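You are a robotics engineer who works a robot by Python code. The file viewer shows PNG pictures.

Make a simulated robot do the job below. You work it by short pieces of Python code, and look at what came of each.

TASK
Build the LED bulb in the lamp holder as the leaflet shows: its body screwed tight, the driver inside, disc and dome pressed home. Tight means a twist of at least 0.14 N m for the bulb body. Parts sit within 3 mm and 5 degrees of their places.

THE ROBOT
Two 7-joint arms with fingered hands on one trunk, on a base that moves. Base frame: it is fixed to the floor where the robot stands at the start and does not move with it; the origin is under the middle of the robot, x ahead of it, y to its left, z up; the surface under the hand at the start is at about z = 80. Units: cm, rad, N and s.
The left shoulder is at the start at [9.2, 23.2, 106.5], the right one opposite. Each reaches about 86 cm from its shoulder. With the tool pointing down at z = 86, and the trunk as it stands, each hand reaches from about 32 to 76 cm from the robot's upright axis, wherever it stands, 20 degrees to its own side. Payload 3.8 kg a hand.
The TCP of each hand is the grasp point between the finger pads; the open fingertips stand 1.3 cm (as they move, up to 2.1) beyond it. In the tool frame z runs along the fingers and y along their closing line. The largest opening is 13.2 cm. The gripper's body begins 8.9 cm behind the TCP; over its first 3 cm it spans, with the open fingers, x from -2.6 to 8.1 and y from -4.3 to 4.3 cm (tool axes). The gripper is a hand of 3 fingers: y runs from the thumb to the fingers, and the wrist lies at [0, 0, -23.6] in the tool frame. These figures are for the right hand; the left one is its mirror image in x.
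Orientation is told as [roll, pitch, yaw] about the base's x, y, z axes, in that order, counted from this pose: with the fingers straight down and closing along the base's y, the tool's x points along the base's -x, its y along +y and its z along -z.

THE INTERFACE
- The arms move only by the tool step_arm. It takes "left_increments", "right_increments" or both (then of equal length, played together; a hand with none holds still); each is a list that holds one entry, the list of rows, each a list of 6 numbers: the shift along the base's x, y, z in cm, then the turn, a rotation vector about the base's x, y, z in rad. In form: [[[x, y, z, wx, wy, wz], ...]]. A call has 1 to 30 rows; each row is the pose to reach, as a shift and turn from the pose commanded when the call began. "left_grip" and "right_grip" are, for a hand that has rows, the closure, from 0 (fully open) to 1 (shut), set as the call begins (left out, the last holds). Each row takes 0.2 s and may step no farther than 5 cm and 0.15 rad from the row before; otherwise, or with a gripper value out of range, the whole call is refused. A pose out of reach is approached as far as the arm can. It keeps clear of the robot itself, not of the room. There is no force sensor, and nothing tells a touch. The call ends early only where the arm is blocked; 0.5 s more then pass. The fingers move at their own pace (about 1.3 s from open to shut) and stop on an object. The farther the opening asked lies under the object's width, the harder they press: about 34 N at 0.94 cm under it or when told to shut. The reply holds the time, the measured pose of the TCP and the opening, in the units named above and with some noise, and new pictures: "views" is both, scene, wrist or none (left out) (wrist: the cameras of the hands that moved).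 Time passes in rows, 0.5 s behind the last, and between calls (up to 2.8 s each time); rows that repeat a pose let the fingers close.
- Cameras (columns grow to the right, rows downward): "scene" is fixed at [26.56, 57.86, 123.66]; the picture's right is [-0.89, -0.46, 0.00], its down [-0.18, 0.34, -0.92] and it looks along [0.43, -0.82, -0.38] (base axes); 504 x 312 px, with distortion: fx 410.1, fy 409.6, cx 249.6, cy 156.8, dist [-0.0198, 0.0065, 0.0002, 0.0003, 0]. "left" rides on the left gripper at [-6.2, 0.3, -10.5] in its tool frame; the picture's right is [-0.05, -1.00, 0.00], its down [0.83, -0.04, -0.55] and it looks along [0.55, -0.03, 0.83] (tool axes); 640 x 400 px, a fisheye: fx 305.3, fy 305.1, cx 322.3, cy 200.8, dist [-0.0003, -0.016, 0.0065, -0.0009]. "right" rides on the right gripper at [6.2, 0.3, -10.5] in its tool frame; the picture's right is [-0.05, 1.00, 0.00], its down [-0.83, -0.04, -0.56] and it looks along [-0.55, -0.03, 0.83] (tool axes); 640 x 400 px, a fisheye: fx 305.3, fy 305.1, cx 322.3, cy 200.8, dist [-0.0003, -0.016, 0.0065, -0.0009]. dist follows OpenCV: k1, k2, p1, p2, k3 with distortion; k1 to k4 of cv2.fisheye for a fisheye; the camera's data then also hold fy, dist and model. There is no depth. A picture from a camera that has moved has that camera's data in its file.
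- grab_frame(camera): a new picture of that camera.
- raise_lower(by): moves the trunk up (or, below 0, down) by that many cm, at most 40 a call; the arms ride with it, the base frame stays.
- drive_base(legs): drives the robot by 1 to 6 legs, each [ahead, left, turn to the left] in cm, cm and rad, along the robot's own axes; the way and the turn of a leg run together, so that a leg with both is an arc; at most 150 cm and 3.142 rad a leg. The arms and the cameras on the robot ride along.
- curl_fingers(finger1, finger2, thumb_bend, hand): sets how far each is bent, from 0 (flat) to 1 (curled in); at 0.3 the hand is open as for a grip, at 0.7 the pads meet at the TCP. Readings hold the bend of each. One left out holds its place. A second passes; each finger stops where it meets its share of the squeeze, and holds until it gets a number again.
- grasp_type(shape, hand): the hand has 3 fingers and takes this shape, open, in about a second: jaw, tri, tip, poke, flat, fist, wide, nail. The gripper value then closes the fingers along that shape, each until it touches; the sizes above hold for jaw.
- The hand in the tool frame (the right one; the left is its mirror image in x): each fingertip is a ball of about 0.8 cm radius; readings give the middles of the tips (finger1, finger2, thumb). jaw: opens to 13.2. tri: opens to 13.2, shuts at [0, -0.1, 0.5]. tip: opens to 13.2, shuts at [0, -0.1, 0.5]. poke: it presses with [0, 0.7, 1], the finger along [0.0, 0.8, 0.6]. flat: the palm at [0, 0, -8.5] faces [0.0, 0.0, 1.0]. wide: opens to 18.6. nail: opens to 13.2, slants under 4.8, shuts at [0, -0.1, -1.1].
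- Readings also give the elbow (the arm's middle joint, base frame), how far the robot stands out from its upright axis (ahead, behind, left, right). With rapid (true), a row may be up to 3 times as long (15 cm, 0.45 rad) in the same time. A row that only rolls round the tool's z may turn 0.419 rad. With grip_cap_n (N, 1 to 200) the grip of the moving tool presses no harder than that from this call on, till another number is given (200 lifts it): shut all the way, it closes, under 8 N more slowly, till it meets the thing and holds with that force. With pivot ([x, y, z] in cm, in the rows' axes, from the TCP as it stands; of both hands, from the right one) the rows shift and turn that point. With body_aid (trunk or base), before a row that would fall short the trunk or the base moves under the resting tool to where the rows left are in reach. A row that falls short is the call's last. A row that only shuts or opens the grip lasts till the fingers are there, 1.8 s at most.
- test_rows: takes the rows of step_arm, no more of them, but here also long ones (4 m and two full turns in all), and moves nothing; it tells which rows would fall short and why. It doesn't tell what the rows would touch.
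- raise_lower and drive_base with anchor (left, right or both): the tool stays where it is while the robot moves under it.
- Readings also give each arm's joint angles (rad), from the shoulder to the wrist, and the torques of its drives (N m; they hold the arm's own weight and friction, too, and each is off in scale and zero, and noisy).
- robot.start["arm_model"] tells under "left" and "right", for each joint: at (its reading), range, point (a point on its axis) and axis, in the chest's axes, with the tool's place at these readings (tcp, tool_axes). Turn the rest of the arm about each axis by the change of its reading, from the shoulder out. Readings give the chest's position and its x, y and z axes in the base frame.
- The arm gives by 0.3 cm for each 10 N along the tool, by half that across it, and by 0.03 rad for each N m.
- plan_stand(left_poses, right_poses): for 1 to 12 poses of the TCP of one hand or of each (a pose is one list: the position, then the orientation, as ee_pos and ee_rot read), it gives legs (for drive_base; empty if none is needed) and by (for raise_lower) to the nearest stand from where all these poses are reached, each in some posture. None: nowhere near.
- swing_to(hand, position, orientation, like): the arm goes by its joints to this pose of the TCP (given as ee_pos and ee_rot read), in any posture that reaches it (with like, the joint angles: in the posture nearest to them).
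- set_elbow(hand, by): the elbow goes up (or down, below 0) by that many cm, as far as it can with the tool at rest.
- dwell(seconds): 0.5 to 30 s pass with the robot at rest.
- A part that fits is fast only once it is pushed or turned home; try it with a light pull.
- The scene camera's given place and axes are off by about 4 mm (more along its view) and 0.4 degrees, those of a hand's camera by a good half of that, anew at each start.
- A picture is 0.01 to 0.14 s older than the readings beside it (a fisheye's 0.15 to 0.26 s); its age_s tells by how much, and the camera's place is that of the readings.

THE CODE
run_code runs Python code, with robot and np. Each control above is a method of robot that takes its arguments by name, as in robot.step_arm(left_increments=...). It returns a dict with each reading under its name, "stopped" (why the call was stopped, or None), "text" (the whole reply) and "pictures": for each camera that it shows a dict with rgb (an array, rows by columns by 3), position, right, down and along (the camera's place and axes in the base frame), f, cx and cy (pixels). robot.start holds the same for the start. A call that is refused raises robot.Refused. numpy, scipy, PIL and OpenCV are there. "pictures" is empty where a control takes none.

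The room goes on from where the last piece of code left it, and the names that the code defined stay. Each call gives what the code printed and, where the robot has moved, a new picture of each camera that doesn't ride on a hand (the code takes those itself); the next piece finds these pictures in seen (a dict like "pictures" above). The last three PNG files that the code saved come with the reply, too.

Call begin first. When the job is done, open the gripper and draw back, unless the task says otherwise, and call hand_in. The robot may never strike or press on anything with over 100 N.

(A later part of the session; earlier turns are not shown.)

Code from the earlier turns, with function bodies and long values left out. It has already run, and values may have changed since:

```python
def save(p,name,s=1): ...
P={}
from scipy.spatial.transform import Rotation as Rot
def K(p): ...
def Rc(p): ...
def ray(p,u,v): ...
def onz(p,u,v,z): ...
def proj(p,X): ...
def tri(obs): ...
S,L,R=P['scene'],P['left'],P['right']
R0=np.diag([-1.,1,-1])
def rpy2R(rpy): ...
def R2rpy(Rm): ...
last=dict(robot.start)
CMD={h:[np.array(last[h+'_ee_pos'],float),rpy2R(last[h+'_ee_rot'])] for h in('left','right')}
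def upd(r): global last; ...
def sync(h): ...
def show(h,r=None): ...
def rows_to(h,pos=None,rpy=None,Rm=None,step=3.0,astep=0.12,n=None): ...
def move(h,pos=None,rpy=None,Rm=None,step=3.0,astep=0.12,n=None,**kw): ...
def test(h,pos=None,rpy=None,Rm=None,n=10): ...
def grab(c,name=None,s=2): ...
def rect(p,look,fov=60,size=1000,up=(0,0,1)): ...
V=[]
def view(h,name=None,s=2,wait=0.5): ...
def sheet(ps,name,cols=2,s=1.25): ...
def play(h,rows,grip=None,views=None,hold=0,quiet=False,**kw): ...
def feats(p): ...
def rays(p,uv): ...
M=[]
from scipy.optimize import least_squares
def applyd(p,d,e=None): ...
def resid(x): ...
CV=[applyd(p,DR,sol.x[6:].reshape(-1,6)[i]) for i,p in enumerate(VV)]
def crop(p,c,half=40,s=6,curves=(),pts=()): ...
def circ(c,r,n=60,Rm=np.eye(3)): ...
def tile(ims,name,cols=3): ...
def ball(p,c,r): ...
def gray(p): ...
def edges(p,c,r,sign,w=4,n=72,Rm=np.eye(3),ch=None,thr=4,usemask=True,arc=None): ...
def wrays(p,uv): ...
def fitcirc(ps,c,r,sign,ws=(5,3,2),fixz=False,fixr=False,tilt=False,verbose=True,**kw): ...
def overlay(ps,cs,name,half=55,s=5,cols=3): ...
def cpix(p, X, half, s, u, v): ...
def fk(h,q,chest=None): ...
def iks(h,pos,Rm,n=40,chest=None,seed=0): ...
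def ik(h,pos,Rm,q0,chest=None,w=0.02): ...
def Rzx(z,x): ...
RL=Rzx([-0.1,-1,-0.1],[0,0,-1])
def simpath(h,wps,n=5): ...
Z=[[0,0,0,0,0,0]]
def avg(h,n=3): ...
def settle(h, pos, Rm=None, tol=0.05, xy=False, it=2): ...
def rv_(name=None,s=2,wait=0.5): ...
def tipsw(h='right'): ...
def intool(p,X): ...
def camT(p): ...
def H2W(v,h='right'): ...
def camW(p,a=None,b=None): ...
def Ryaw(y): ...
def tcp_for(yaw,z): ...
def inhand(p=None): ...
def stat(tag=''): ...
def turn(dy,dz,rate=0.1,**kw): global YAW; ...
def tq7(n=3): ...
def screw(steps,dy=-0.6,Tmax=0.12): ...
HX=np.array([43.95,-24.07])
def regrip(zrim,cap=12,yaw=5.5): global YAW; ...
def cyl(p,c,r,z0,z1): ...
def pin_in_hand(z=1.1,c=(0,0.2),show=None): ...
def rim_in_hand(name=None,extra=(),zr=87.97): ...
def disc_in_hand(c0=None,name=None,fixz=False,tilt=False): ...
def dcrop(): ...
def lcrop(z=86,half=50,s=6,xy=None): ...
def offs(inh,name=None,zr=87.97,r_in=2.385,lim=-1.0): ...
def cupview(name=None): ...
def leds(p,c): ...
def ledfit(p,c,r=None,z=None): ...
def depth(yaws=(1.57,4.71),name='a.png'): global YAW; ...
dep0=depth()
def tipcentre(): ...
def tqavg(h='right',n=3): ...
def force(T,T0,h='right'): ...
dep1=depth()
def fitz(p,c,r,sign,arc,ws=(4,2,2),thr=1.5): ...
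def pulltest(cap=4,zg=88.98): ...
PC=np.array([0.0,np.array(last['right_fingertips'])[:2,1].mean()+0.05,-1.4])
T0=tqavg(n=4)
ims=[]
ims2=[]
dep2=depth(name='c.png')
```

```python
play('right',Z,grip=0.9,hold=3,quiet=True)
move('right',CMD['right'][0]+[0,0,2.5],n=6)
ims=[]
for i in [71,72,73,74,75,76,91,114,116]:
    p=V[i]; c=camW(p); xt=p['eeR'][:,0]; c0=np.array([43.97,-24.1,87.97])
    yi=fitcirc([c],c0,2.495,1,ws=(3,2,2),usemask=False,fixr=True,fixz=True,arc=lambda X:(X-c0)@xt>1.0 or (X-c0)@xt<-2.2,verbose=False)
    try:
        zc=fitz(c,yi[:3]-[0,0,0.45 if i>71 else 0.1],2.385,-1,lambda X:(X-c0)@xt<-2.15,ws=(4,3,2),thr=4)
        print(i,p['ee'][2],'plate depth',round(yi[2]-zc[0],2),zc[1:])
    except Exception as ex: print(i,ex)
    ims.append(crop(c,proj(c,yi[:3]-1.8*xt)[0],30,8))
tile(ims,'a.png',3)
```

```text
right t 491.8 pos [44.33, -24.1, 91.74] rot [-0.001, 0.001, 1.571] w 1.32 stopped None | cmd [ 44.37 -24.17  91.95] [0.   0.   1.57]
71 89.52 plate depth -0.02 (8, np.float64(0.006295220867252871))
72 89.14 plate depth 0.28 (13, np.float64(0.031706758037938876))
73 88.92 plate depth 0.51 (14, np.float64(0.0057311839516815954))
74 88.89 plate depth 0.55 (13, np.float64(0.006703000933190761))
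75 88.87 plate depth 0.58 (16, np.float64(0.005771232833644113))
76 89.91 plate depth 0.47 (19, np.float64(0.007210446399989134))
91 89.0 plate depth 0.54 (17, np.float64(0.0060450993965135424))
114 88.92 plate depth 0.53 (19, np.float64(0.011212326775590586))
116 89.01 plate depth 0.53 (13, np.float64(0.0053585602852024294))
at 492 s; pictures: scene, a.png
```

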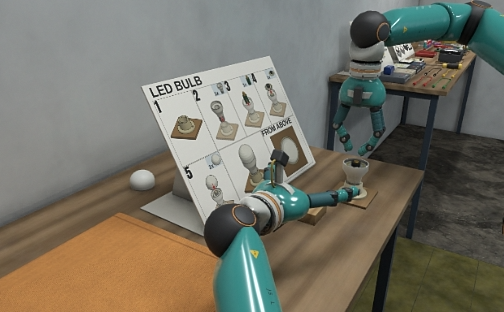

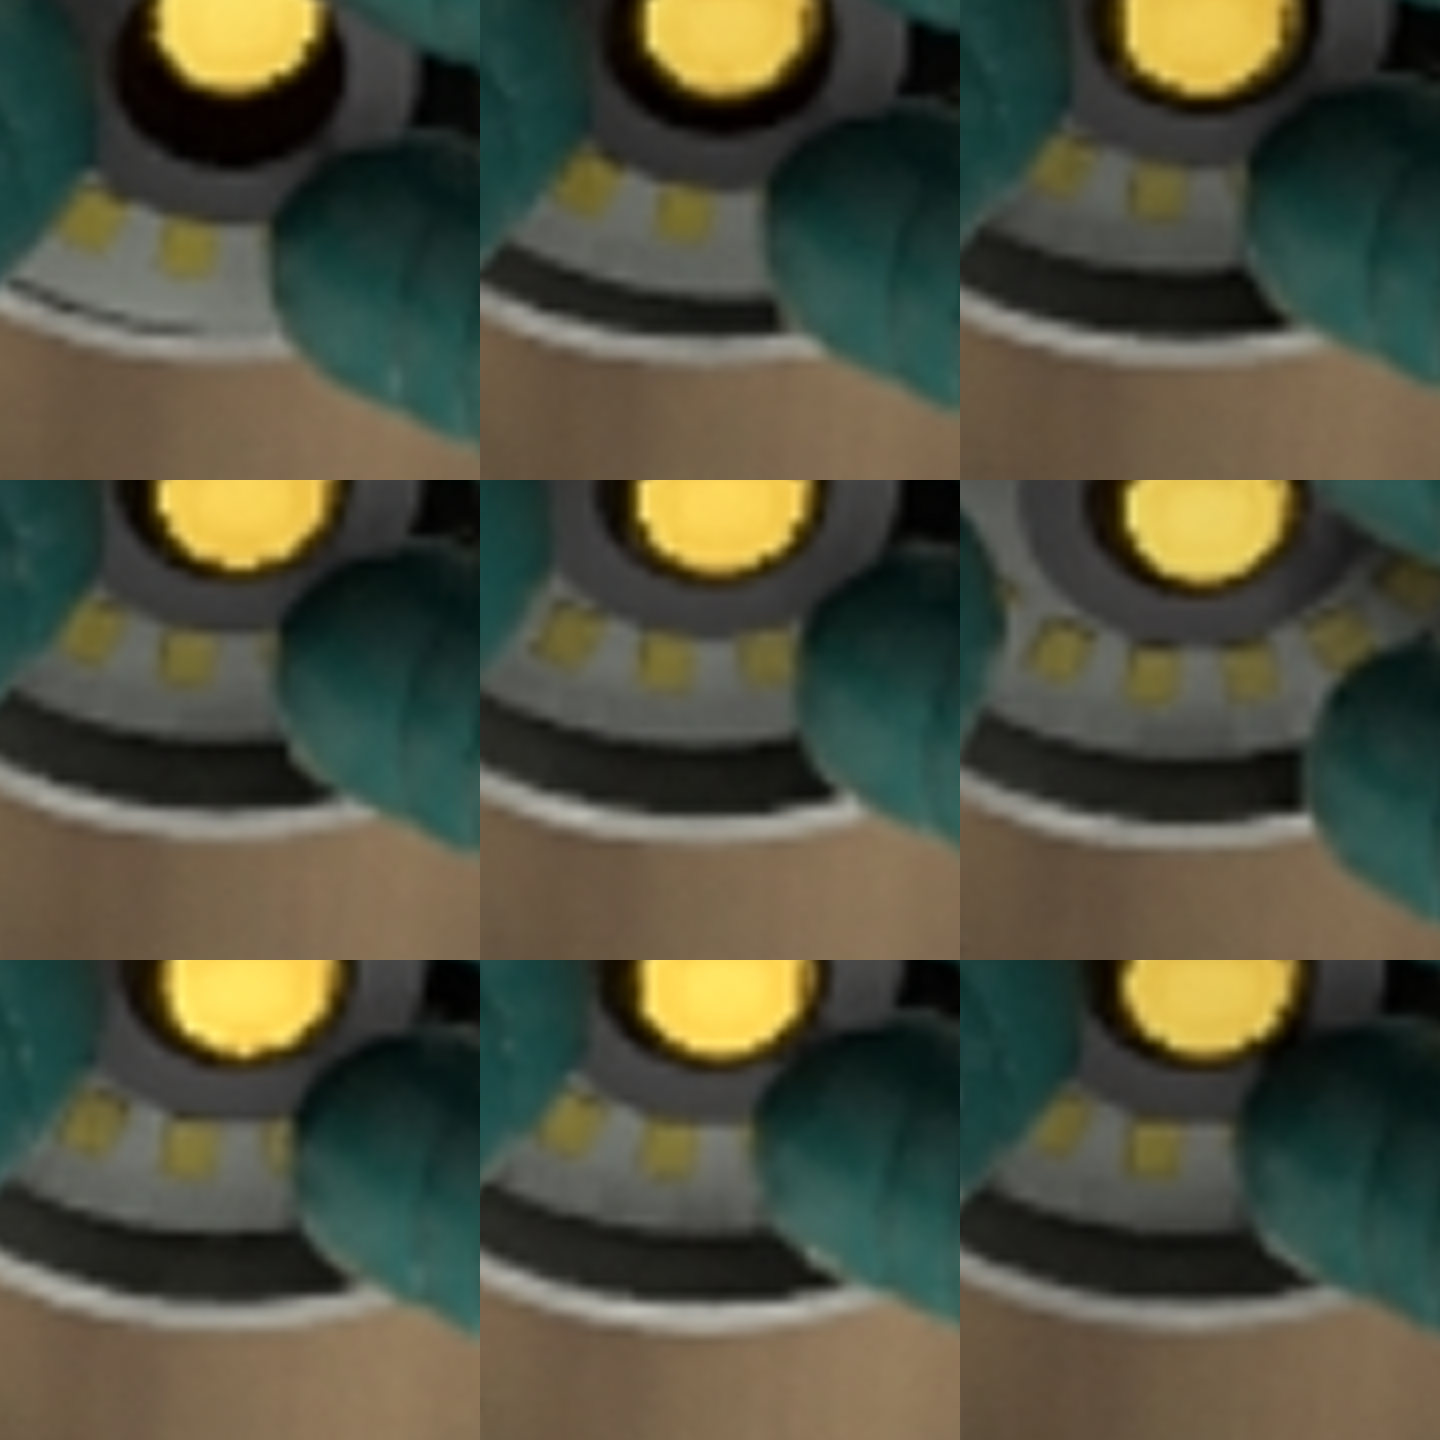

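```python
CV2=[]
for p in CV:
    q=dict(p); q['position']=p['position']+0.42*np.array([0,0,-1.]); CV2.append(q)
ps=[CV2[i] for i in [0,2,3,5,6,7,8]]
rr=fitcirc(ps,[49.94,-11.6,87.28],2.69,-1,ws=(3,2,2))
ri=fitcirc(ps,rr[:3],2.49,1,ws=(1.5,1.5))
# corner between wall and ledge: far arcs only
E=[]
for p in ps:
    v=rr[:2]-p['position'][:2]; v/=np.linalg.norm(v)
    e=edges(p,rr[:3]-[0,0,0.88],2.48,-1,2,n=144,arc=lambda X:(X[:2]-rr[:2])@v>0.8,thr=3); E.append((p,wrays(p,e)))
def res(x):
    return np.concatenate([np.linalg.norm((p['position']+D*((x[0]-p['position'][2])/D[:,2])[:,None])[:,:2]-rr[:2],axis=1)-x[1] for p,D in E])
s=least_squares(res,[rr[2]-0.9,2.48],loss='cauchy',f_scale=0.03); print('corner depth',rr[2]-s.x[0],'r',s.x[1],np.median(np.abs(s.fun)))
bb=fitcirc(ps,rr[:3]-[0,0,.9],1.14,1,ws=(2,2)); print('bore depth',rr[2]-bb[2])
# disc on the table
pd=[CV2[i] for i in [0,2,6,7]]
pl_=fitcirc(pd,[48.78,-1.63,80.3],2.385,-1,ws=(3,2),usemask=False)
LE=[(p,wrays(p,leds(p,pl_[:3]))) for p in pd]
def res(x): return np.concatenate([np.linalg.norm((p['position']+D*((x[2]-p['position'][2])/D[:,2])[:,None])[:,:2]-x[:2],axis=1)-x[3] for p,D in LE])
s=least_squares(res,np.r_[pl_[:3],1.75],loss='cauchy',f_scale=0.03); print('led ring',s.x)
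# table height from matched features
zs=[]
for i,j,a,b in M:
    if i>8 or j>8: continue
    A=a@Rc(CV2[i]).T; B=b@Rc(CV2[j]).T; oi=CV2[i]['position']; oj=CV2[j]['position']
    for u,v in zip(A,B):
        if u@v>np.cos(0.2): continue
        t=np.linalg.lstsq(np.array([u,-v]).T,oj-oi,rcond=None)[0]; X=oi+u*t[0]; Y=oj+v*t[1]
        if np.linalg.norm(X-Y)<0.08 and 34<X[0]<57 and -40<X[1]<3 and 79<X[2]<80.9 and np.abs(X[:2]-[44,-24]).max()>6 and np.abs(X[:2]-[50,-11.6]).max()>4 and np.linalg.norm(X[:2]-[48.8,-1.6])>3: zs.append(X[2])
print('table',len(zs),np.percentile(zs,[25,50,75]) if zs else None)
tile([crop(V[63],proj(V[63],np.r_[HX,89])[0],35,12)],'a.png',1)
```

```text
c [ 49.946 -11.589  87.277] r 2.695 tilt [0. 0.] n 504 mad 0.019
c [ 49.947 -11.58   87.222] r 2.467 tilt [0. 0.] n 493 mad 0.025
corner depth 0.8190387276168423 r 2.4107950414245805 0.019612249891926226
c [ 49.949 -11.595  86.373] r 1.136 tilt [0. 0.] n 504 mad 0.024
bore depth 0.904647864740511
c [48.778 -1.636 80.304] r 2.386 tilt [0. 0.] n 281 mad 0.014
led ring [48.778 -1.677 80.418  1.734]
table 0 None
at 492 s; pictures: a.png
```

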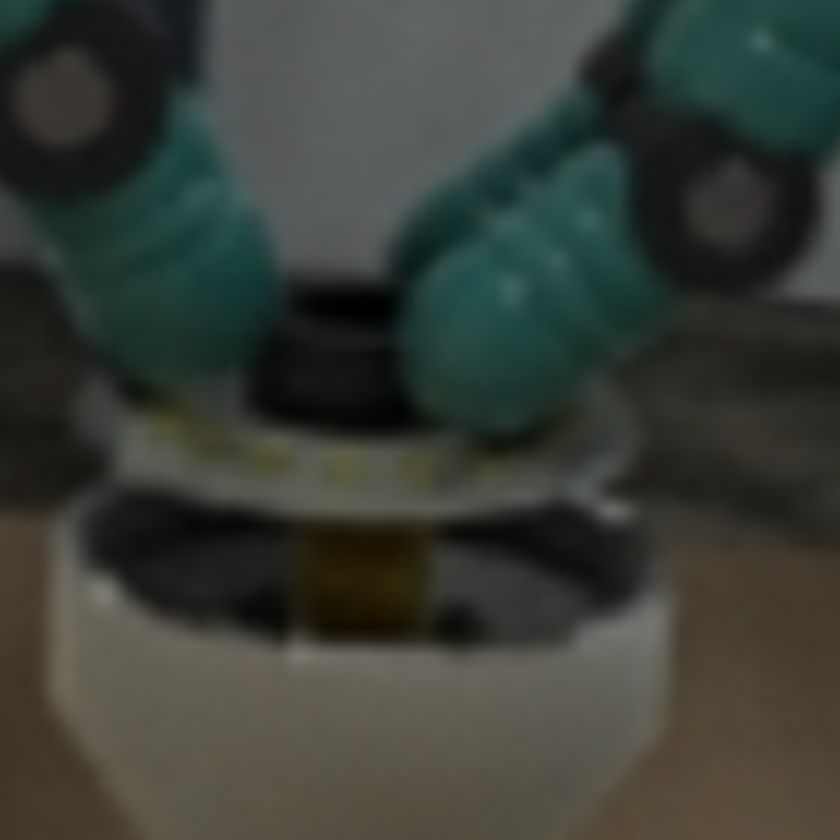

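```python
print('dome centre',tri([(S,427/3,545/3),(V[9],50/2,392/2)]))
print('stand back-left',tri([(S,421/3,626/3),(V[9],54/2,490/2)]))
print('stand back-right',onz(camW(V[31]),255/2,339/2,80.2),'front-right',onz(camW(V[31]),697/2,368/2,80.5))
print('table right edge',[onz(camW(V[31]),u/2,v/2,80.08).round(1) for u,v in [(1216,168),(650,45),(150,120),(18,168)]])
print('table far corner',onz(CV2[9],494/2,697/2,80.08))
print('table far edge (scene)',[onz(S,u/3,v/3,80.08).round(1) for u,v in [(0,690),(250,575),(500,455)]])
print('wall foot',[onz(CV2[9],u/2,v/2,0).round(1) for u,v in [(20,371),(210,371),(400,373)]])
print('other table legs',[onz(CV2[9],u/2,v/2,0).round(1) for u,v in [(167,187),(208,360)]], onz(S,1230/3,715/3,0))
print('table front edge',[onz(CV2[9],u/2,v/2,80.08).round(1) for u,v in [(374,151),(700,138),(1000,180),(1270,262)]])
print('leaflet tl',tri([(S,424/3,258/3),(CV2[0],0,0)]) if 0 else [ (np.array(S['position'])+ray(S,424/3,258/3)*t).round(1) for t in (72,74,76,78)])
print(last['text'])
r=robot.plan_stand(right_poses=[[89.5,-8.3,83,0,0,1.57]]); print(r['text'])
r=robot.plan_stand(left_poses=[[89.5,-8.3,83,0,0,0]]); print(r['text'])
```

```text
dome centre (array([86.51, -4.76, 82.51]), array([0.44, 0.44]))
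stand back-left (array([80.02,  3.29, 81.4 ]), array([0.38, 0.38]))
stand back-right [ 75.828 -38.685  80.2  ] front-right [ 56.807 -36.225  80.5  ]
table right edge [array([ 31.9, -46.2,  80.1]), array([ 58. , -48.1,  80.1]), array([ 78.6, -49.4,  80.1]), array([ 90.4, -50.4,  80.1])]
table far corner [ 94.718 -50.721  80.08 ]
table far edge (scene) [array([100.9,  20.2,  80.1]), array([99.3,  1.1, 80.1]), array([ 97.7, -27.7,  80.1])]
wall foot [array([  81.1, -258. ,    0. ]), array([  89.4, -149.5,    0. ]), array([ 94. , -89.9,   0. ])]
other table legs [array([  38.2, -143.4,    0. ]), array([  86. , -148.6,    0. ])] [  35.825 -145.083    0.   ]
table front edge [array([ 31.7, -45.8,  80.1]), array([ 32.9, -25.7,  80.1]), array([34.7, -5.4, 80.1]), array([37.8, 31.2, 80.1])]
leaflet tl [array([ 74. ,   5.9, 108.3]), array([ 75.3,   4.5, 107.9]), array([ 76.7,   3.1, 107.4]), array([ 78. ,   1.6, 107. ])]
time_s: 491.8
left_ee_pos: [46.99, -3.86, 91.76]
left_ee_rot: [0.019, -1.472, -1.688]
left_gripper_width: 13.2
left_shape: jaw
left_bend: [0.3, 0.3, 0.3]
left_fingertips: [[-1.19, 7.39, 0.5], [1.21, 7.38, 0.52], [-0.08, -7.54, 0.35]]
left_joint angles: [1.087, 0.763, -0.483, 1.827, -1.044, 0.902, -2.609]
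left_joint torques: [11.53, 5.47, 5.88, 3.42, 0.71, -0.47, -0.01]
left_elbow: [29.18, 40.06, 85.69]
right_ee_pos: [44.33, -24.1, 91.74]
right_ee_rot: [-0.001, 0.001, 1.571]
right_gripper_width: 1.32
right_shape: jaw
right_bend: [0.66, 0.66, 0.66]
right_fingertips: [[1.16, 1.49, 0.49], [-1.19, 1.47, 0.53], [0.03, -1.63, 0.38]]
right_joint angles: [2.171, 1.504, -1.44, 2.094, -1.276, 1.529, 1.061]
right_joint torques: [11.06, 1.38, 5.62, -1.16, 0.02, 0.04, -0.01]
right_elbow: [27.33, -48.75, 116.0]
right joints allow a turn about the tool's z of: [1.92, -4.014]
trunk travel left (down, up): [-35.7, 12.5]
robot x, y, heading: [-0.14, -0.36, -0.003]
stands out: [55.3, 28.0, 47.7, 55.7]
chest position: [4.46, -0.02, 105.62]
chest axes: [[0.8799, 0.0, -0.4752], [0.0, 1.0, 0.0], [0.4752, 0.0, 0.8799]]
legs: [[22.5, 0.0, 0.0], [0.0, 0.0, 0.524]]
by: 0.0
legs: [[22.5, -7.5, 0.0], [0.0, 0.0, -0.524]]
by: 0.0
at 492 s; pictures: scene
```

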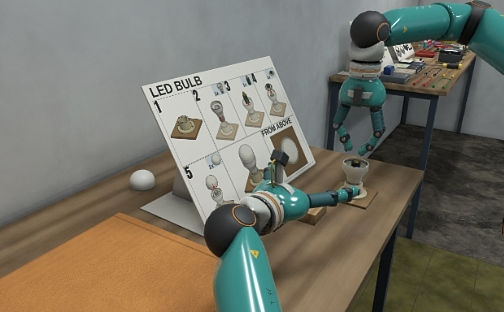

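```python
save(rect(V[9],[15,0,80],90,900),'a.png'); 
Ra=rect(CV2[6],[15,0,70],80,900); save(Ra,'b.png')
Rb=rect(CV2[3],[15,0,70],80,900); save(Rb,'c.png')
Rl=rect(V[9],[15,0,80],90,900)
```

```text
at 492 s; pictures: a.png, b.png, c.png
```

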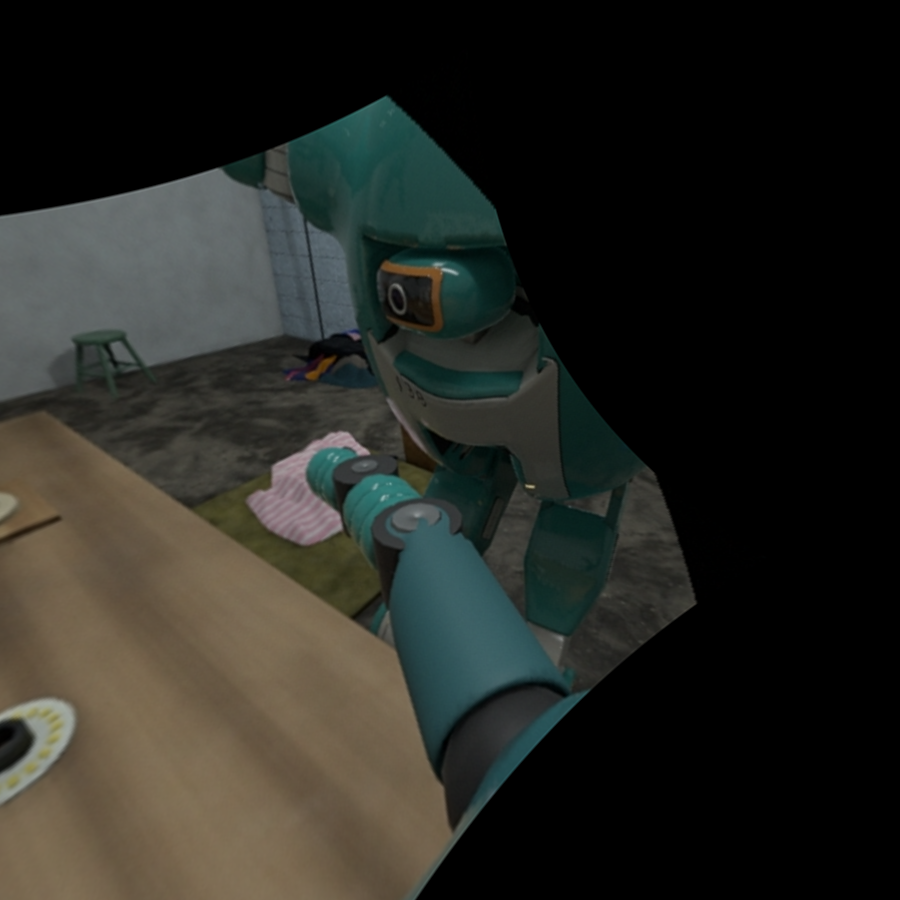

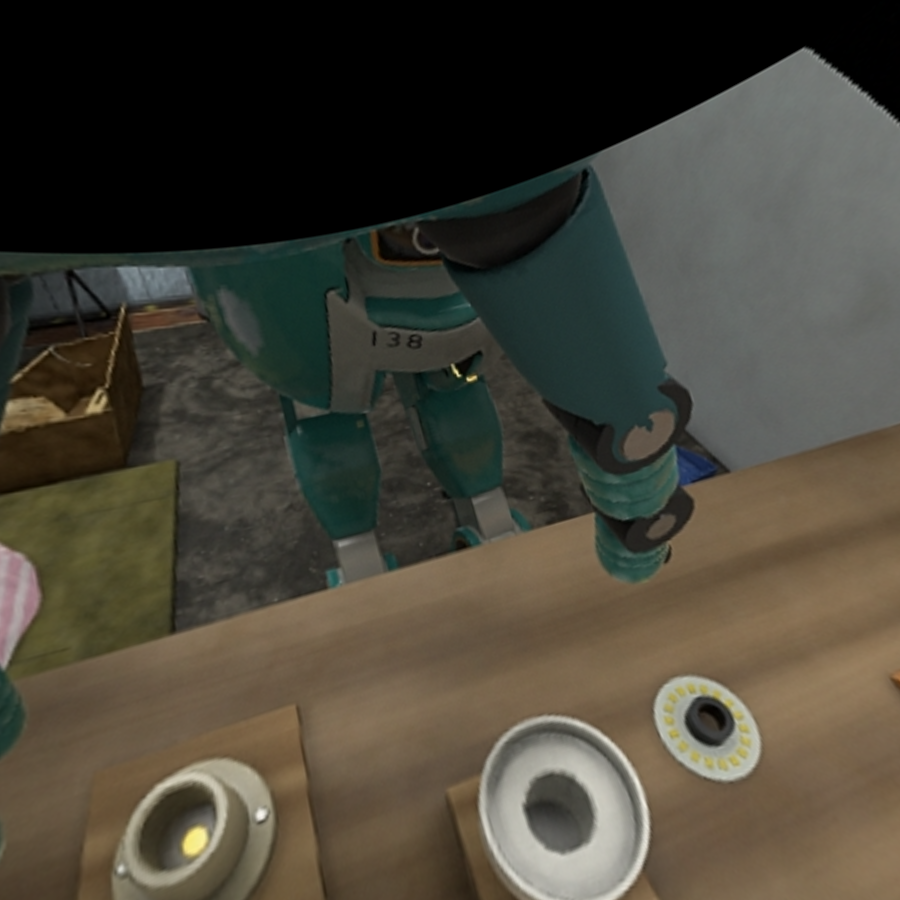

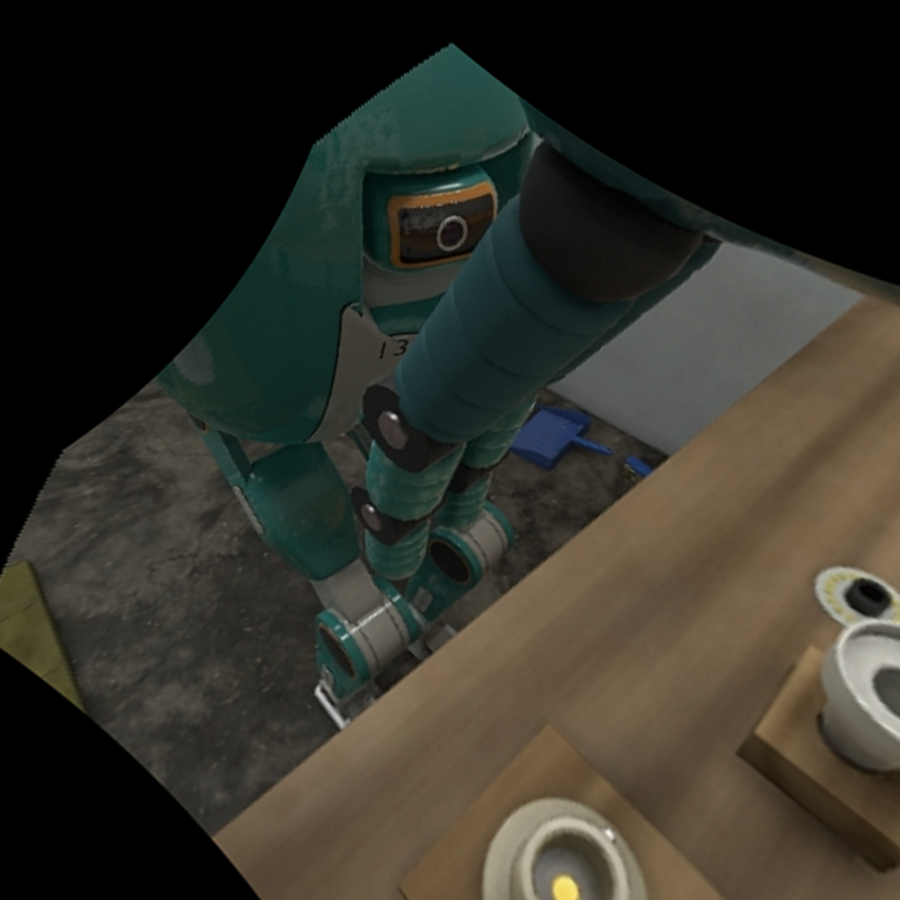

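```python
L0=P['left']
print('"3" on belly',tri([(Ra,397,340),(Rb,400,347),(Rl,412,392)]))
print('lens',tri([(Ra,427,238),(Rb,451,232),(Rl,398,298),(L0,762/2,535/2)]))
print('right knee',tri([(Rb,385,640),(L0,752/2,320/2)]))
print('left knee',tri([(Rb,487,540),(L0,612/2,320/2)]))
print('right toe',tri([(Rb,345,727),(L0,738/2,247/2)]))
print('scene table leg',[ (np.array(S['position'])+ray(S,1165/3,760/3)*t).round(1) for t in (105,110,115,120)])
print('right cam table leg foot',onz(CV2[9],575/2,97/2,0))
```

```text
"3" on belly (array([14.38, -5.  , 84.27]), array([0.48, 0.28, 0.58]))
lens (array([18.01, -2.85, 93.79]), array([0.48, 0.25, 0.83, 0.69]))
right knee (array([11.96, -9.98, 42.71]), array([1.04, 1.04]))
left knee (array([11.44, 10.7 , 44.16]), array([1.02, 1.02]))
right toe (array([  6.16, -14.12,   5.2 ]), array([3.24, 3.24]))
scene table leg [array([ 34.6, -29. ,  65.2]), array([ 35. , -33.2,  62.5]), array([ 35.4, -37.3,  59.7]), array([ 35.8, -41.4,  56.9])]
right cam table leg foot [ 36.522 -42.354   0.   ]
at 492 s; pictures: none, as the robot has not moved
```

```python
BL=np.array([61.7,4.6,80.5]);BR=np.array([56.7,-36.2,80.5]);TR=np.array([70.8,-38.4,107.2]);TL=np.array([76.3,3.0,107.4])
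uu,vv=np.meshgrid(np.linspace(0,1,42),np.linspace(0,1,31)); uu=uu.ravel()[:,None]; vv=vv.ravel()[:,None]
LEAF=(BL*(1-uu)+BR*uu)*(1-vv)+(TL*(1-uu)+TR*uu)*vv
from scipy.spatial import cKDTree
KD=cKDTree(LEAF)
def spheres(h,q,chest=None,half=5.5):
    tcp,Rt,pts,_=fk(h,q,chest); out=[]
    for a,b,r,nm in[(pts[1],pts[3],6.5,'upper'),(pts[3],pts[5],5.8,'fore'),(pts[5],tcp-11*Rt[:,2],5.0,'hand')]:
        for s in np.linspace(0,1,9): out.append((a+(b-a)*s,r,nm))
    sg=1 if h=='right' else -1
    out.append((tcp+Rt@[sg*6.5,0,-11.5],3.0,'cam'))
    for y in(1,-1):
        for yy,zz in[(3.5,-8),(half+0.8,-4),(half,0)]: out.append((tcp+Rt@[0,y*yy,zz],2.0 if zz<0 else 1.0,'finger'))
    return out
def clear(h,q,chest=None,half=5.5):
    sp=spheres(h,q,chest,half); C=np.array([s[0] for s in sp]); Rr=np.array([s[1] for s in sp])
    dl=KD.query(C)[0]-Rr
    over=C[:,0]+Rr>35+0.073*C[:,1]
    dt=np.where(over&np.array([s[2]!='finger' for s in sp]),C[:,2]-Rr-81,99)
    dc=np.linalg.norm(C-S['position'],axis=1)-Rr
    return round(dl.min(),1),sp[dl.argmin()][2],round(dt.min(),1),round(dc.min(),1)
CH0=(np.array(last['chest position']),np.array(last['chest axes']).T)
def chest_at(dx,dy,th):
    Rz=Rot.from_euler('z',th).as_matrix(); return (Rz@CH0[0]+[dx,dy,0],Rz@CH0[1])
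def Rtilt(az,tilt):
    z=np.array([np.cos(az)*np.sin(tilt),np.sin(az)*np.sin(tilt),-np.cos(tilt)])
    return Rzx(z,[-np.cos(az),-np.sin(az),-1e-3] if tilt<0.8 else [0,0,-1])
DOME=np.array([86.8,-5.2,82.0]); q0=np.array(last['left_joint angles'])
for st in[(13,0,0),(13,8,-0.25),(13,16,-0.25),(13,12,-0.45)]:
    ch=chest_at(*st); print(st,'shoulder',fk('left',q0,ch)[2][1].round(1))
    for az in[-0.7,-1.0,-1.3]:
        for tilt in[0.55,0.8]:
            q,e=ik('left',DOME,Rtilt(az,tilt),[1.6,0.6,-0.6,0.8,-0.8,0.9,-1.8],ch)
            if e<0.1: print('   az',az,'tilt',tilt,q.round(2),'el',fk('left',q,ch)[2][3].round(0),clear('left',q,ch))
```

```text
(13, 0, 0) shoulder [ 21.3  23.9 104.7]
   az -0.7 tilt 0.55 [ 1.98  0.47 -1.35  0.84 -1.64  0.95 -1.46] el [ 54.  22. 104.] (np.float64(-3.8), 'fore', np.float64(5.4), np.float64(32.4))
   az -0.7 tilt 0.8 [ 1.88  0.63 -1.35  1.16 -1.9   0.68 -1.19] el [ 54.  28. 102.] (np.float64(-2.7), 'fore', np.float64(3.7), np.float64(31.8))
   az -1.0 tilt 0.55 [ 1.97  0.41 -1.25  0.61 -1.43  1.02 -2.02] el [ 54.  20. 104.] (np.float64(-1.0), 'fore', np.float64(5.4), np.float64(32.4))
   az -1.0 tilt 0.8 [ 1.82  0.58 -1.17  0.95 -1.48  0.76 -1.95] el [ 54.  27. 100.] (np.float64(2.1), 'fore', np.float64(3.7), np.float64(32.1))
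   az -1.3 tilt 0.8 [ 1.88  0.39 -1.05  0.43 -1.17  1.05 -2.67] el [ 54.  21. 101.] (np.float64(4.7), 'fore', np.float64(3.7), np.float64(32.4))
(13, 8, -0.25) shoulder [ 27.   29.1 104.7]
   az -0.7 tilt 0.55 [ 1.94  0.72 -1.37  1.09 -1.77  0.96 -1.14] el [ 60.  27. 105.] (np.float64(-2.9), 'fore', np.float64(5.4), np.float64(27.8))
   az -0.7 tilt 0.8 [ 1.82  0.83 -1.33  1.35 -2.13  0.76 -0.85] el [ 60.  32. 103.] (np.float64(-2.7), 'fore', np.float64(3.7), np.float64(27.8))
   az -1.0 tilt 0.55 [ 1.89  0.71 -1.27  0.98 -1.57  0.97 -1.66] el [ 60.  27. 104.] (np.float64(0.1), 'fore', np.float64(5.4), np.float64(27.8))
   az -1.0 tilt 0.8 [ 1.75  0.84 -1.21  1.22 -1.7   0.69 -1.55] el [ 59.  33. 101.] (np.float64(2.1), 'fore', np.float64(3.7), np.float64(27.8))
   az -1.3 tilt 0.55 [ 1.89  0.63 -1.2   0.73 -1.36  1.08 -2.21] el [ 60.  25. 103.] (np.float64(2.7), 'fore', np.float64(5.4), np.float64(27.8))
   az -1.3 tilt 0.8 [ 1.72  0.75 -1.04  0.95 -1.33  0.88 -2.25] el [ 59.  30. 100.] (np.float64(6.5), 'fore', np.float64(3.7), np.float64(27.9))
(13, 16, -0.25) shoulder [ 27.   37.1 104.7]
   az -0.7 tilt 0.55 [ 2.01  0.43 -1.4   0.72 -1.69  0.95 -1.24] el [ 58.  25. 105.] (np.float64(-3.2), 'fore', np.float64(5.4), np.float64(21.2))
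   az -0.7 tilt 0.8 [ 1.94  0.6  -1.46  1.1  -2.05  0.71 -0.83] el [ 60.  31. 104.] (np.float64(-2.7), 'fore', np.float64(3.7), np.float64(21.2))
   az -1.0 tilt 0.55 [ 1.98  0.41 -1.29  0.57 -1.51  0.97 -1.77] el [ 58.  25. 104.] (np.float64(-0.2), 'fore', np.float64(5.4), np.float64(21.2))
   az -1.0 tilt 0.8 [ 1.86  0.62 -1.28  0.98 -1.67  0.67 -1.55] el [ 60.  33. 102.] (np.float64(2.1), 'fore', np.float64(3.7), np.float64(21.3))
   az -1.3 tilt 0.8 [ 1.83  0.51 -1.08  0.64 -1.32  0.87 -2.31] el [ 59.  30. 101.] (np.float64(6.4), 'fore', np.float64(3.7), np.float64(21.3))
(13, 12, -0.45) shoulder [ 30.9  29.9 104.7]
   az -0.7 tilt 0.55 [ 1.87  0.96 -1.34  1.29 -1.85  0.99 -0.97] el [ 64.  29. 105.] (np.float64(-2.5), 'fore', np.float64(5.4), np.float64(27.6))
   az -0.7 tilt 0.8 [ 1.7   1.04 -1.24  1.52 -2.24  0.83 -0.7 ] el [ 63.  33. 102.] (np.float64(-2.7), 'fore', np.float64(3.7), np.float64(27.6))
   az -1.0 tilt 0.55 [ 1.81  0.97 -1.24  1.21 -1.65  0.96 -1.46] el [ 64.  30. 104.] (np.float64(0.4), 'fore', np.float64(5.4), np.float64(27.6))
   az -1.0 tilt 0.8 [ 1.63  1.07 -1.14  1.41 -1.85  0.7  -1.33] el [ 63.  35. 101.] (np.float64(2.1), 'fore', np.float64(3.7), np.float64(27.6))
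   az -1.3 tilt 0.55 [ 1.78  0.93 -1.17  1.03 -1.43  1.03 -1.99] el [ 64.  29. 103.] (np.float64(3.4), 'fore', np.float64(5.4), np.float64(27.6))
   az -1.3 tilt 0.8 [ 1.59  1.02 -1.01  1.2  -1.41  0.8  -2.05] el [ 63.  34. 100.] (np.float64(6.5), 'fore', np.float64(3.7), np.float64(27.6))
at 492 s; pictures: none, as the robot has not moved
```

```python
def simpath2(h,q,p0,Rr,wps,chest=None,n=3):
    q=np.array(q,float); p0=np.array(p0,float)
    for p1,R1 in wps:
        p1=np.array(p1,float); rv=Rot.from_matrix(R1@Rr.T).as_rotvec()
        for s in np.arange(1,n+1)/n:
            q,e=ik(h,p0+(p1-p0)*s,Rot.from_rotvec(rv*s).as_matrix()@Rr,q,chest); f=fk(h,q,chest)
            print(f[0].round(1),q.round(2),round(e,2),'el',f[2][3].round(0),[x if isinstance(x,str) else float(x) for x in clear(h,q,chest)])
        p0,Rr=p1,R1
    return q
q=simpath2('left',last['left_joint angles'],*CMD['left'],[([48,14,95],RL),([50,26,94],Rtilt(-1.1,0.9))])
ch=chest_at(12.5,8,-0.3); f=fk('left',q,ch); print('after drive',f[0],clear('left',q,ch))
RG=Rtilt(-1.4,0.75)
q=simpath2('left',q,f[0],f[1],[([85,14,92],RG),([86,0,88],RG),(DOME,RG)],ch)
```

```text
[47.3  2.  93. ] [ 1.04  0.9  -0.42  1.83 -0.88  0.97 -2.69] 0.0 el [27. 44. 88.] [11.0, 'finger', 2.9, 30.6]
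[47.7  8.  94. ] [ 1.    1.05 -0.37  1.8  -0.69  1.05 -2.81] 0.0 el [25. 47. 91.] [12.9, 'finger', 6.0, 27.6]
[48. 14. 95.] [ 0.97  1.21 -0.38  1.72 -0.49  1.14 -2.95] 0.0 el [24. 50. 94.] [15.9, 'finger', 8.7, 23.9]
[48.7 18.  94.7] [ 0.88  1.45 -0.34  1.83 -0.51  0.99 -2.84] 0.0 el [ 20.  54. 100.] [18.6, 'finger', 11.8, 18.1]
[49.3 22.  94.3] [ 0.78  1.68 -0.29  1.92 -0.55  0.84 -2.71] 0.0 el [ 17.  55. 107.] [22.2, 'finger', 13.4, 12.7]
[50. 26. 94.] [ 0.46  1.82  0.03  1.97 -0.73  0.77 -2.45] 0.0 el [ 15.  55. 111.] [26.3, 'finger', 14.8, 9.5]
after drive [67.95  18.063 94.   ] (np.float64(13.3), 'finger', np.float64(14.8), np.float64(13.5))
[73.6 16.7 93.3] [ 1.04  1.56 -0.37  1.78 -1.03  1.01 -2.28] 0.0 el [ 48.  53. 105.] [10.9, 'finger', 14.6, 20.6]
[79.3 15.4 92.7] [ 1.37  1.44 -0.66  1.53 -1.08  1.11 -2.33] 0.0 el [ 52.  49. 105.] [10.8, 'finger', 14.3, 23.6]
[85. 14. 92.] [ 1.65  1.3  -0.94  1.21 -1.06  1.18 -2.45] 0.0 el [ 56.  44. 106.] [12.3, 'finger', 14.0, 25.8]
[85.3  9.3 90.7] [ 1.73  1.22 -1.06  1.2  -1.06  1.1  -2.41] 0.0 el [ 58.  41. 106.] [9.4, 'finger', 12.7, 26.7]
[85.7  4.7 89.3] [ 1.77  1.12 -1.12  1.15 -1.09  1.04 -2.37] 0.0 el [ 59.  38. 106.] [8.0, 'finger', 11.4, 27.6]
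[86.  0. 88.] [ 1.81  1.   -1.15  1.07 -1.13  1.01 -2.34] 0.0 el [ 60.  34. 105.] [8.0, 'hand', 10.0, 28.3]
[86.3 -1.7 86. ] [ 1.79  0.94 -1.15  1.01 -1.14  0.98 -2.36] 0.0 el [ 60.  33. 104.] [8.0, 'hand', 8.0, 28.5]
[86.5 -3.5 84. ] [ 1.78  0.87 -1.15  0.94 -1.16  0.96 -2.38] 0.0 el [ 60.  31. 103.] [7.5, 'fore', 6.0, 28.5]
[86.8 -5.2 82. ] [ 1.77  0.79 -1.14  0.86 -1.17  0.95 -2.42] 0.0 el [ 60.  29. 101.] [6.7, 'fore', 4.0, 28.5]
at 492 s; pictures: none, as the robot has not moved
```

```python
move('right',[44,-25,100],step=2.5,grip=0.5)
move('right',[39,-31,102],step=2.5)
q=simpath2('left',last['left_joint angles'],*CMD['left'],[([50,12,95],RL),([63,19,95],Rtilt(-1.3,1.0))])
q2,e=ik('left',np.array([63,19,95.]),Rtilt(-1.3,1.0),q,ch); print(q2,e,fk('left',q2,ch)[2][3],clear('left',q2,ch))
move('left',[49,12,95],Rm=RL,step=2.5); print(last['left_joint angles'],last['left_elbow'])
move('left',[63,19,95],Rm=Rtilt(-1.3,1.0),step=2.5); print(last['left_joint angles'],last['left_elbow'])
L1=view('left','a.png')
```

```text
right t 493.0 pos [44.11, -24.82, 100.0] rot [-0.001, 0.001, 1.571] w 6.52 stopped None | cmd [ 44. -25. 100.] [0.   0.   1.57]
right t 494.2 pos [38.83, -31.02, 101.82] rot [-0.003, -0.001, 1.569] w 6.52 stopped None | cmd [ 39. -31. 102.] [0.   0.   1.57]
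[48.   1.3 93. ] [ 1.07  0.89 -0.43  1.8  -0.88  0.97 -2.69] 0.0 el [28. 43. 88.] [10.3, 'finger', 2.9, 30.7]
[49.   6.7 94. ] [ 1.06  1.02 -0.41  1.75 -0.71  1.04 -2.8 ] 0.0 el [27. 46. 90.] [11.3, 'finger', 5.1, 28.0]
[50. 12. 95.] [ 1.06  1.15 -0.44  1.66 -0.53  1.13 -2.93] 0.0 el [26. 49. 94.] [13.4, 'finger', 8.4, 24.6]
[54.3 14.3 95. ] [ 1.21  1.27 -0.58  1.6  -0.56  1.08 -2.85] 0.0 el [27. 50. 98.] [12.5, 'finger', 11.8, 20.1]
[58.7 16.7 95. ] [ 1.38  1.32 -0.73  1.52 -0.66  1.05 -2.74] 0.0 el [ 28.  49. 102.] [13.4, 'finger', 13.4, 16.7]
[63. 19. 95.] [ 1.57  1.33 -0.89  1.42 -0.79  1.05 -2.61] 0.0 el [ 30.  48. 105.] [15.7, 'finger', 14.9, 14.7]
[ 1.552  2.15  -1.259  2.276 -0.344  0.478 -2.788] 0.0003569327821821844 [ 36.428  56.835 117.432] (np.float64(15.7), 'finger', np.float64(14.9), np.float64(5.2))
left t 496.1 pos [49.32, 12.13, 94.78] rot [0.02, -1.472, -1.692] w 13.2 stopped None | cmd [49. 12. 95.] [-0.    -1.472 -1.67 ]
[0.96, 0.984, -0.19, 1.689, -0.757, 1.243, -2.756] [24.88, 46.51, 88.66]
left t 497.9 pos [62.96, 18.83, 94.81] rot [-0.003, -1.0, -1.298] w 13.2 stopped None | cmd [63. 19. 95.] [ 0.  -1.  -1.3]
[1.344, 1.145, -0.424, 1.41, -1.127, 1.246, -2.454] [30.59, 46.89, 98.44]
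view 120 [63.07 18.82 94.88] [-0.001, -1.003, -1.299] cam [ 62.17  24.2  105.65]
at 498 s; pictures: scene, a.png
```

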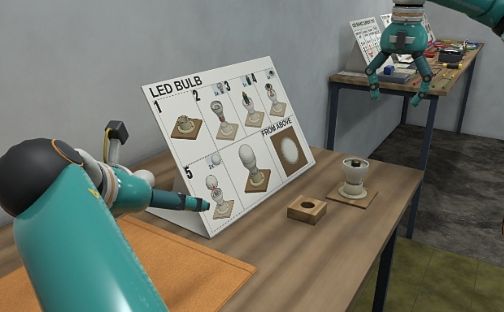

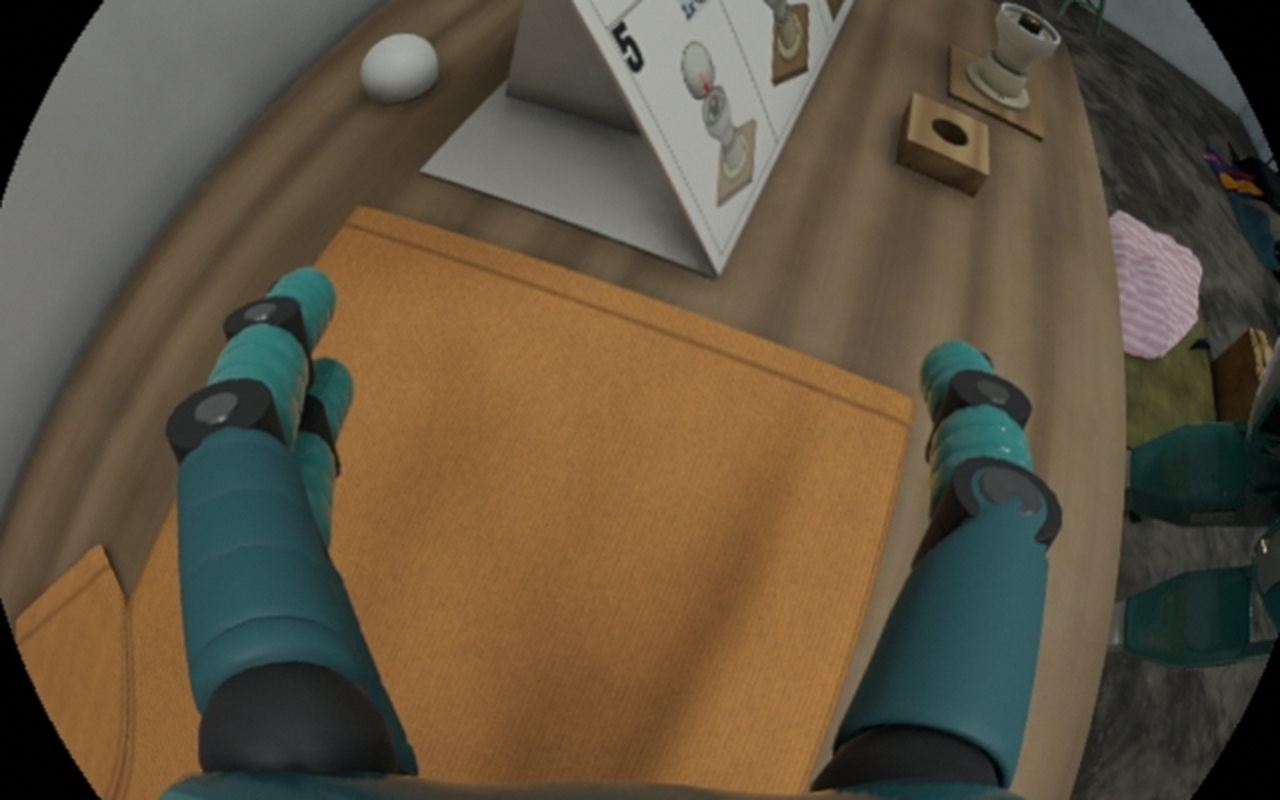

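```python
print('dome centre',tri([(S,427/3,545/3),(V[9],50/2,392/2),(L1,400/2,70/2)]))
print('leaflet bl',tri([(S,630/3,715/3),(L1,718/2,276/2)]),'stand bl',tri([(S,421/3,626/3),(L1,421/2,172/2)]))
r=upd(robot.drive_base(legs=[[12.5,8,0]])); sync('left'); sync('right')
print(r['stopped'],r['robot x, y, heading'],r['chest position']); show('left'); show('right')
L2=view('left','a.png')
```

```text
dome centre (array([87.6 , -5.34, 81.83]), array([0.72, 0.27, 0.56]))
leaflet bl (array([62.67,  4.99, 80.64]), array([0.51, 0.51])) stand bl (array([79.8 ,  4.28, 82.23]), array([0.5, 0.5]))
None [12.32, 7.99, 0.001] [16.6, 7.99, 105.56]
left t 500.2 pos [75.14, 26.8, 94.82] rot [-0.002, -1.004, -1.298] w 13.2 stopped None | cmd [75.14 26.8  94.82] [-0.002 -1.004 -1.298]
right t 500.2 pos [51.14, -23.07, 101.86] rot [-0.001, 0.001, 1.571] w 6.52 stopped None | cmd [ 51.14 -23.07 101.86] [-0.001  0.001  1.571]
view 121 [75.33 26.99 94.73] [-0.004, -1.004, -1.298] cam [ 74.16  32.22 105.66]
at 501 s; pictures: scene, a.png
```

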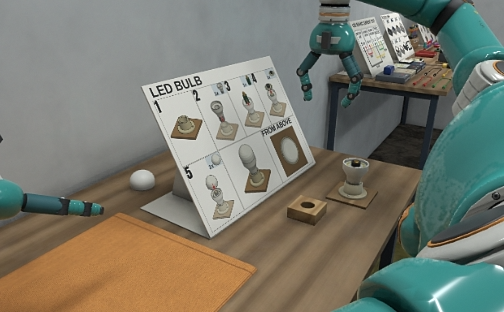

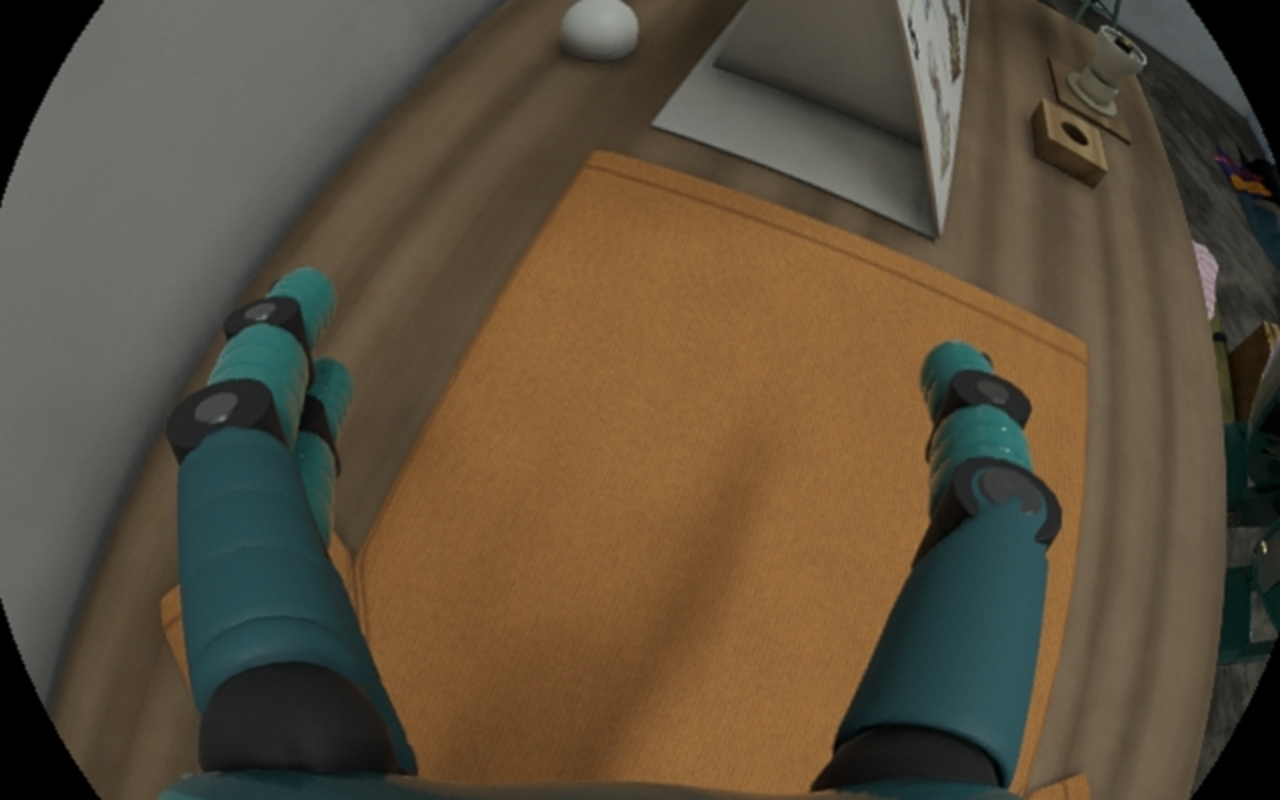

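```python
sync('left'); sync('right')
move('left',CMD['left'][0]+[0,5,0],Rm=Rtilt(-1.1,0.95),step=2)
r=upd(robot.drive_base(legs=[[0,0,-0.27]])); upd(robot.dwell(seconds=1)); sync('left'); sync('right')
print(r['stopped'],last['robot x, y, heading'],last['chest position']); show('left'); show('right'); print(last['left_joint angles'],last['left_elbow'])
move('left',CMD['left'][0]+[3,0,0],step=1.5)
L3=view('left','a.png')
```

```text
left t 501.9 pos [75.22, 32.0, 94.85] rot [0.001, -0.952, -1.099] w 13.2 stopped None | cmd [75.33 31.99 94.73] [ 0.   -0.95 -1.1 ]
None [12.35, 8.19, -0.267] [16.56, 6.71, 105.68]
left t 504.3 pos [79.37, 14.51, 94.78] rot [0.003, -0.951, -1.369] w 13.2 stopped None | cmd [79.37 14.51 94.78] [ 0.003 -0.951 -1.369]
right t 504.3 pos [41.6, -32.15, 101.86] rot [-0.003, 0.0, 1.301] w 6.55 stopped None | cmd [ 41.6  -32.15 101.86] [-0.003  0.     1.301]
[1.237, 1.29, -0.384, 1.531, -1.175, 1.129, -2.293] [51.52, 48.98, 100.01]
left t 505.1 pos [82.14, 14.19, 94.72] rot [0.003, -0.951, -1.371] w 13.2 stopped None | cmd [82.37 14.51 94.78] [ 0.003 -0.951 -1.369]
view 122 [82.14 14.2  94.71] [0.003, -0.951, -1.369] cam [ 81.57  19.03 105.81]
at 506 s; pictures: scene, a.png
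```

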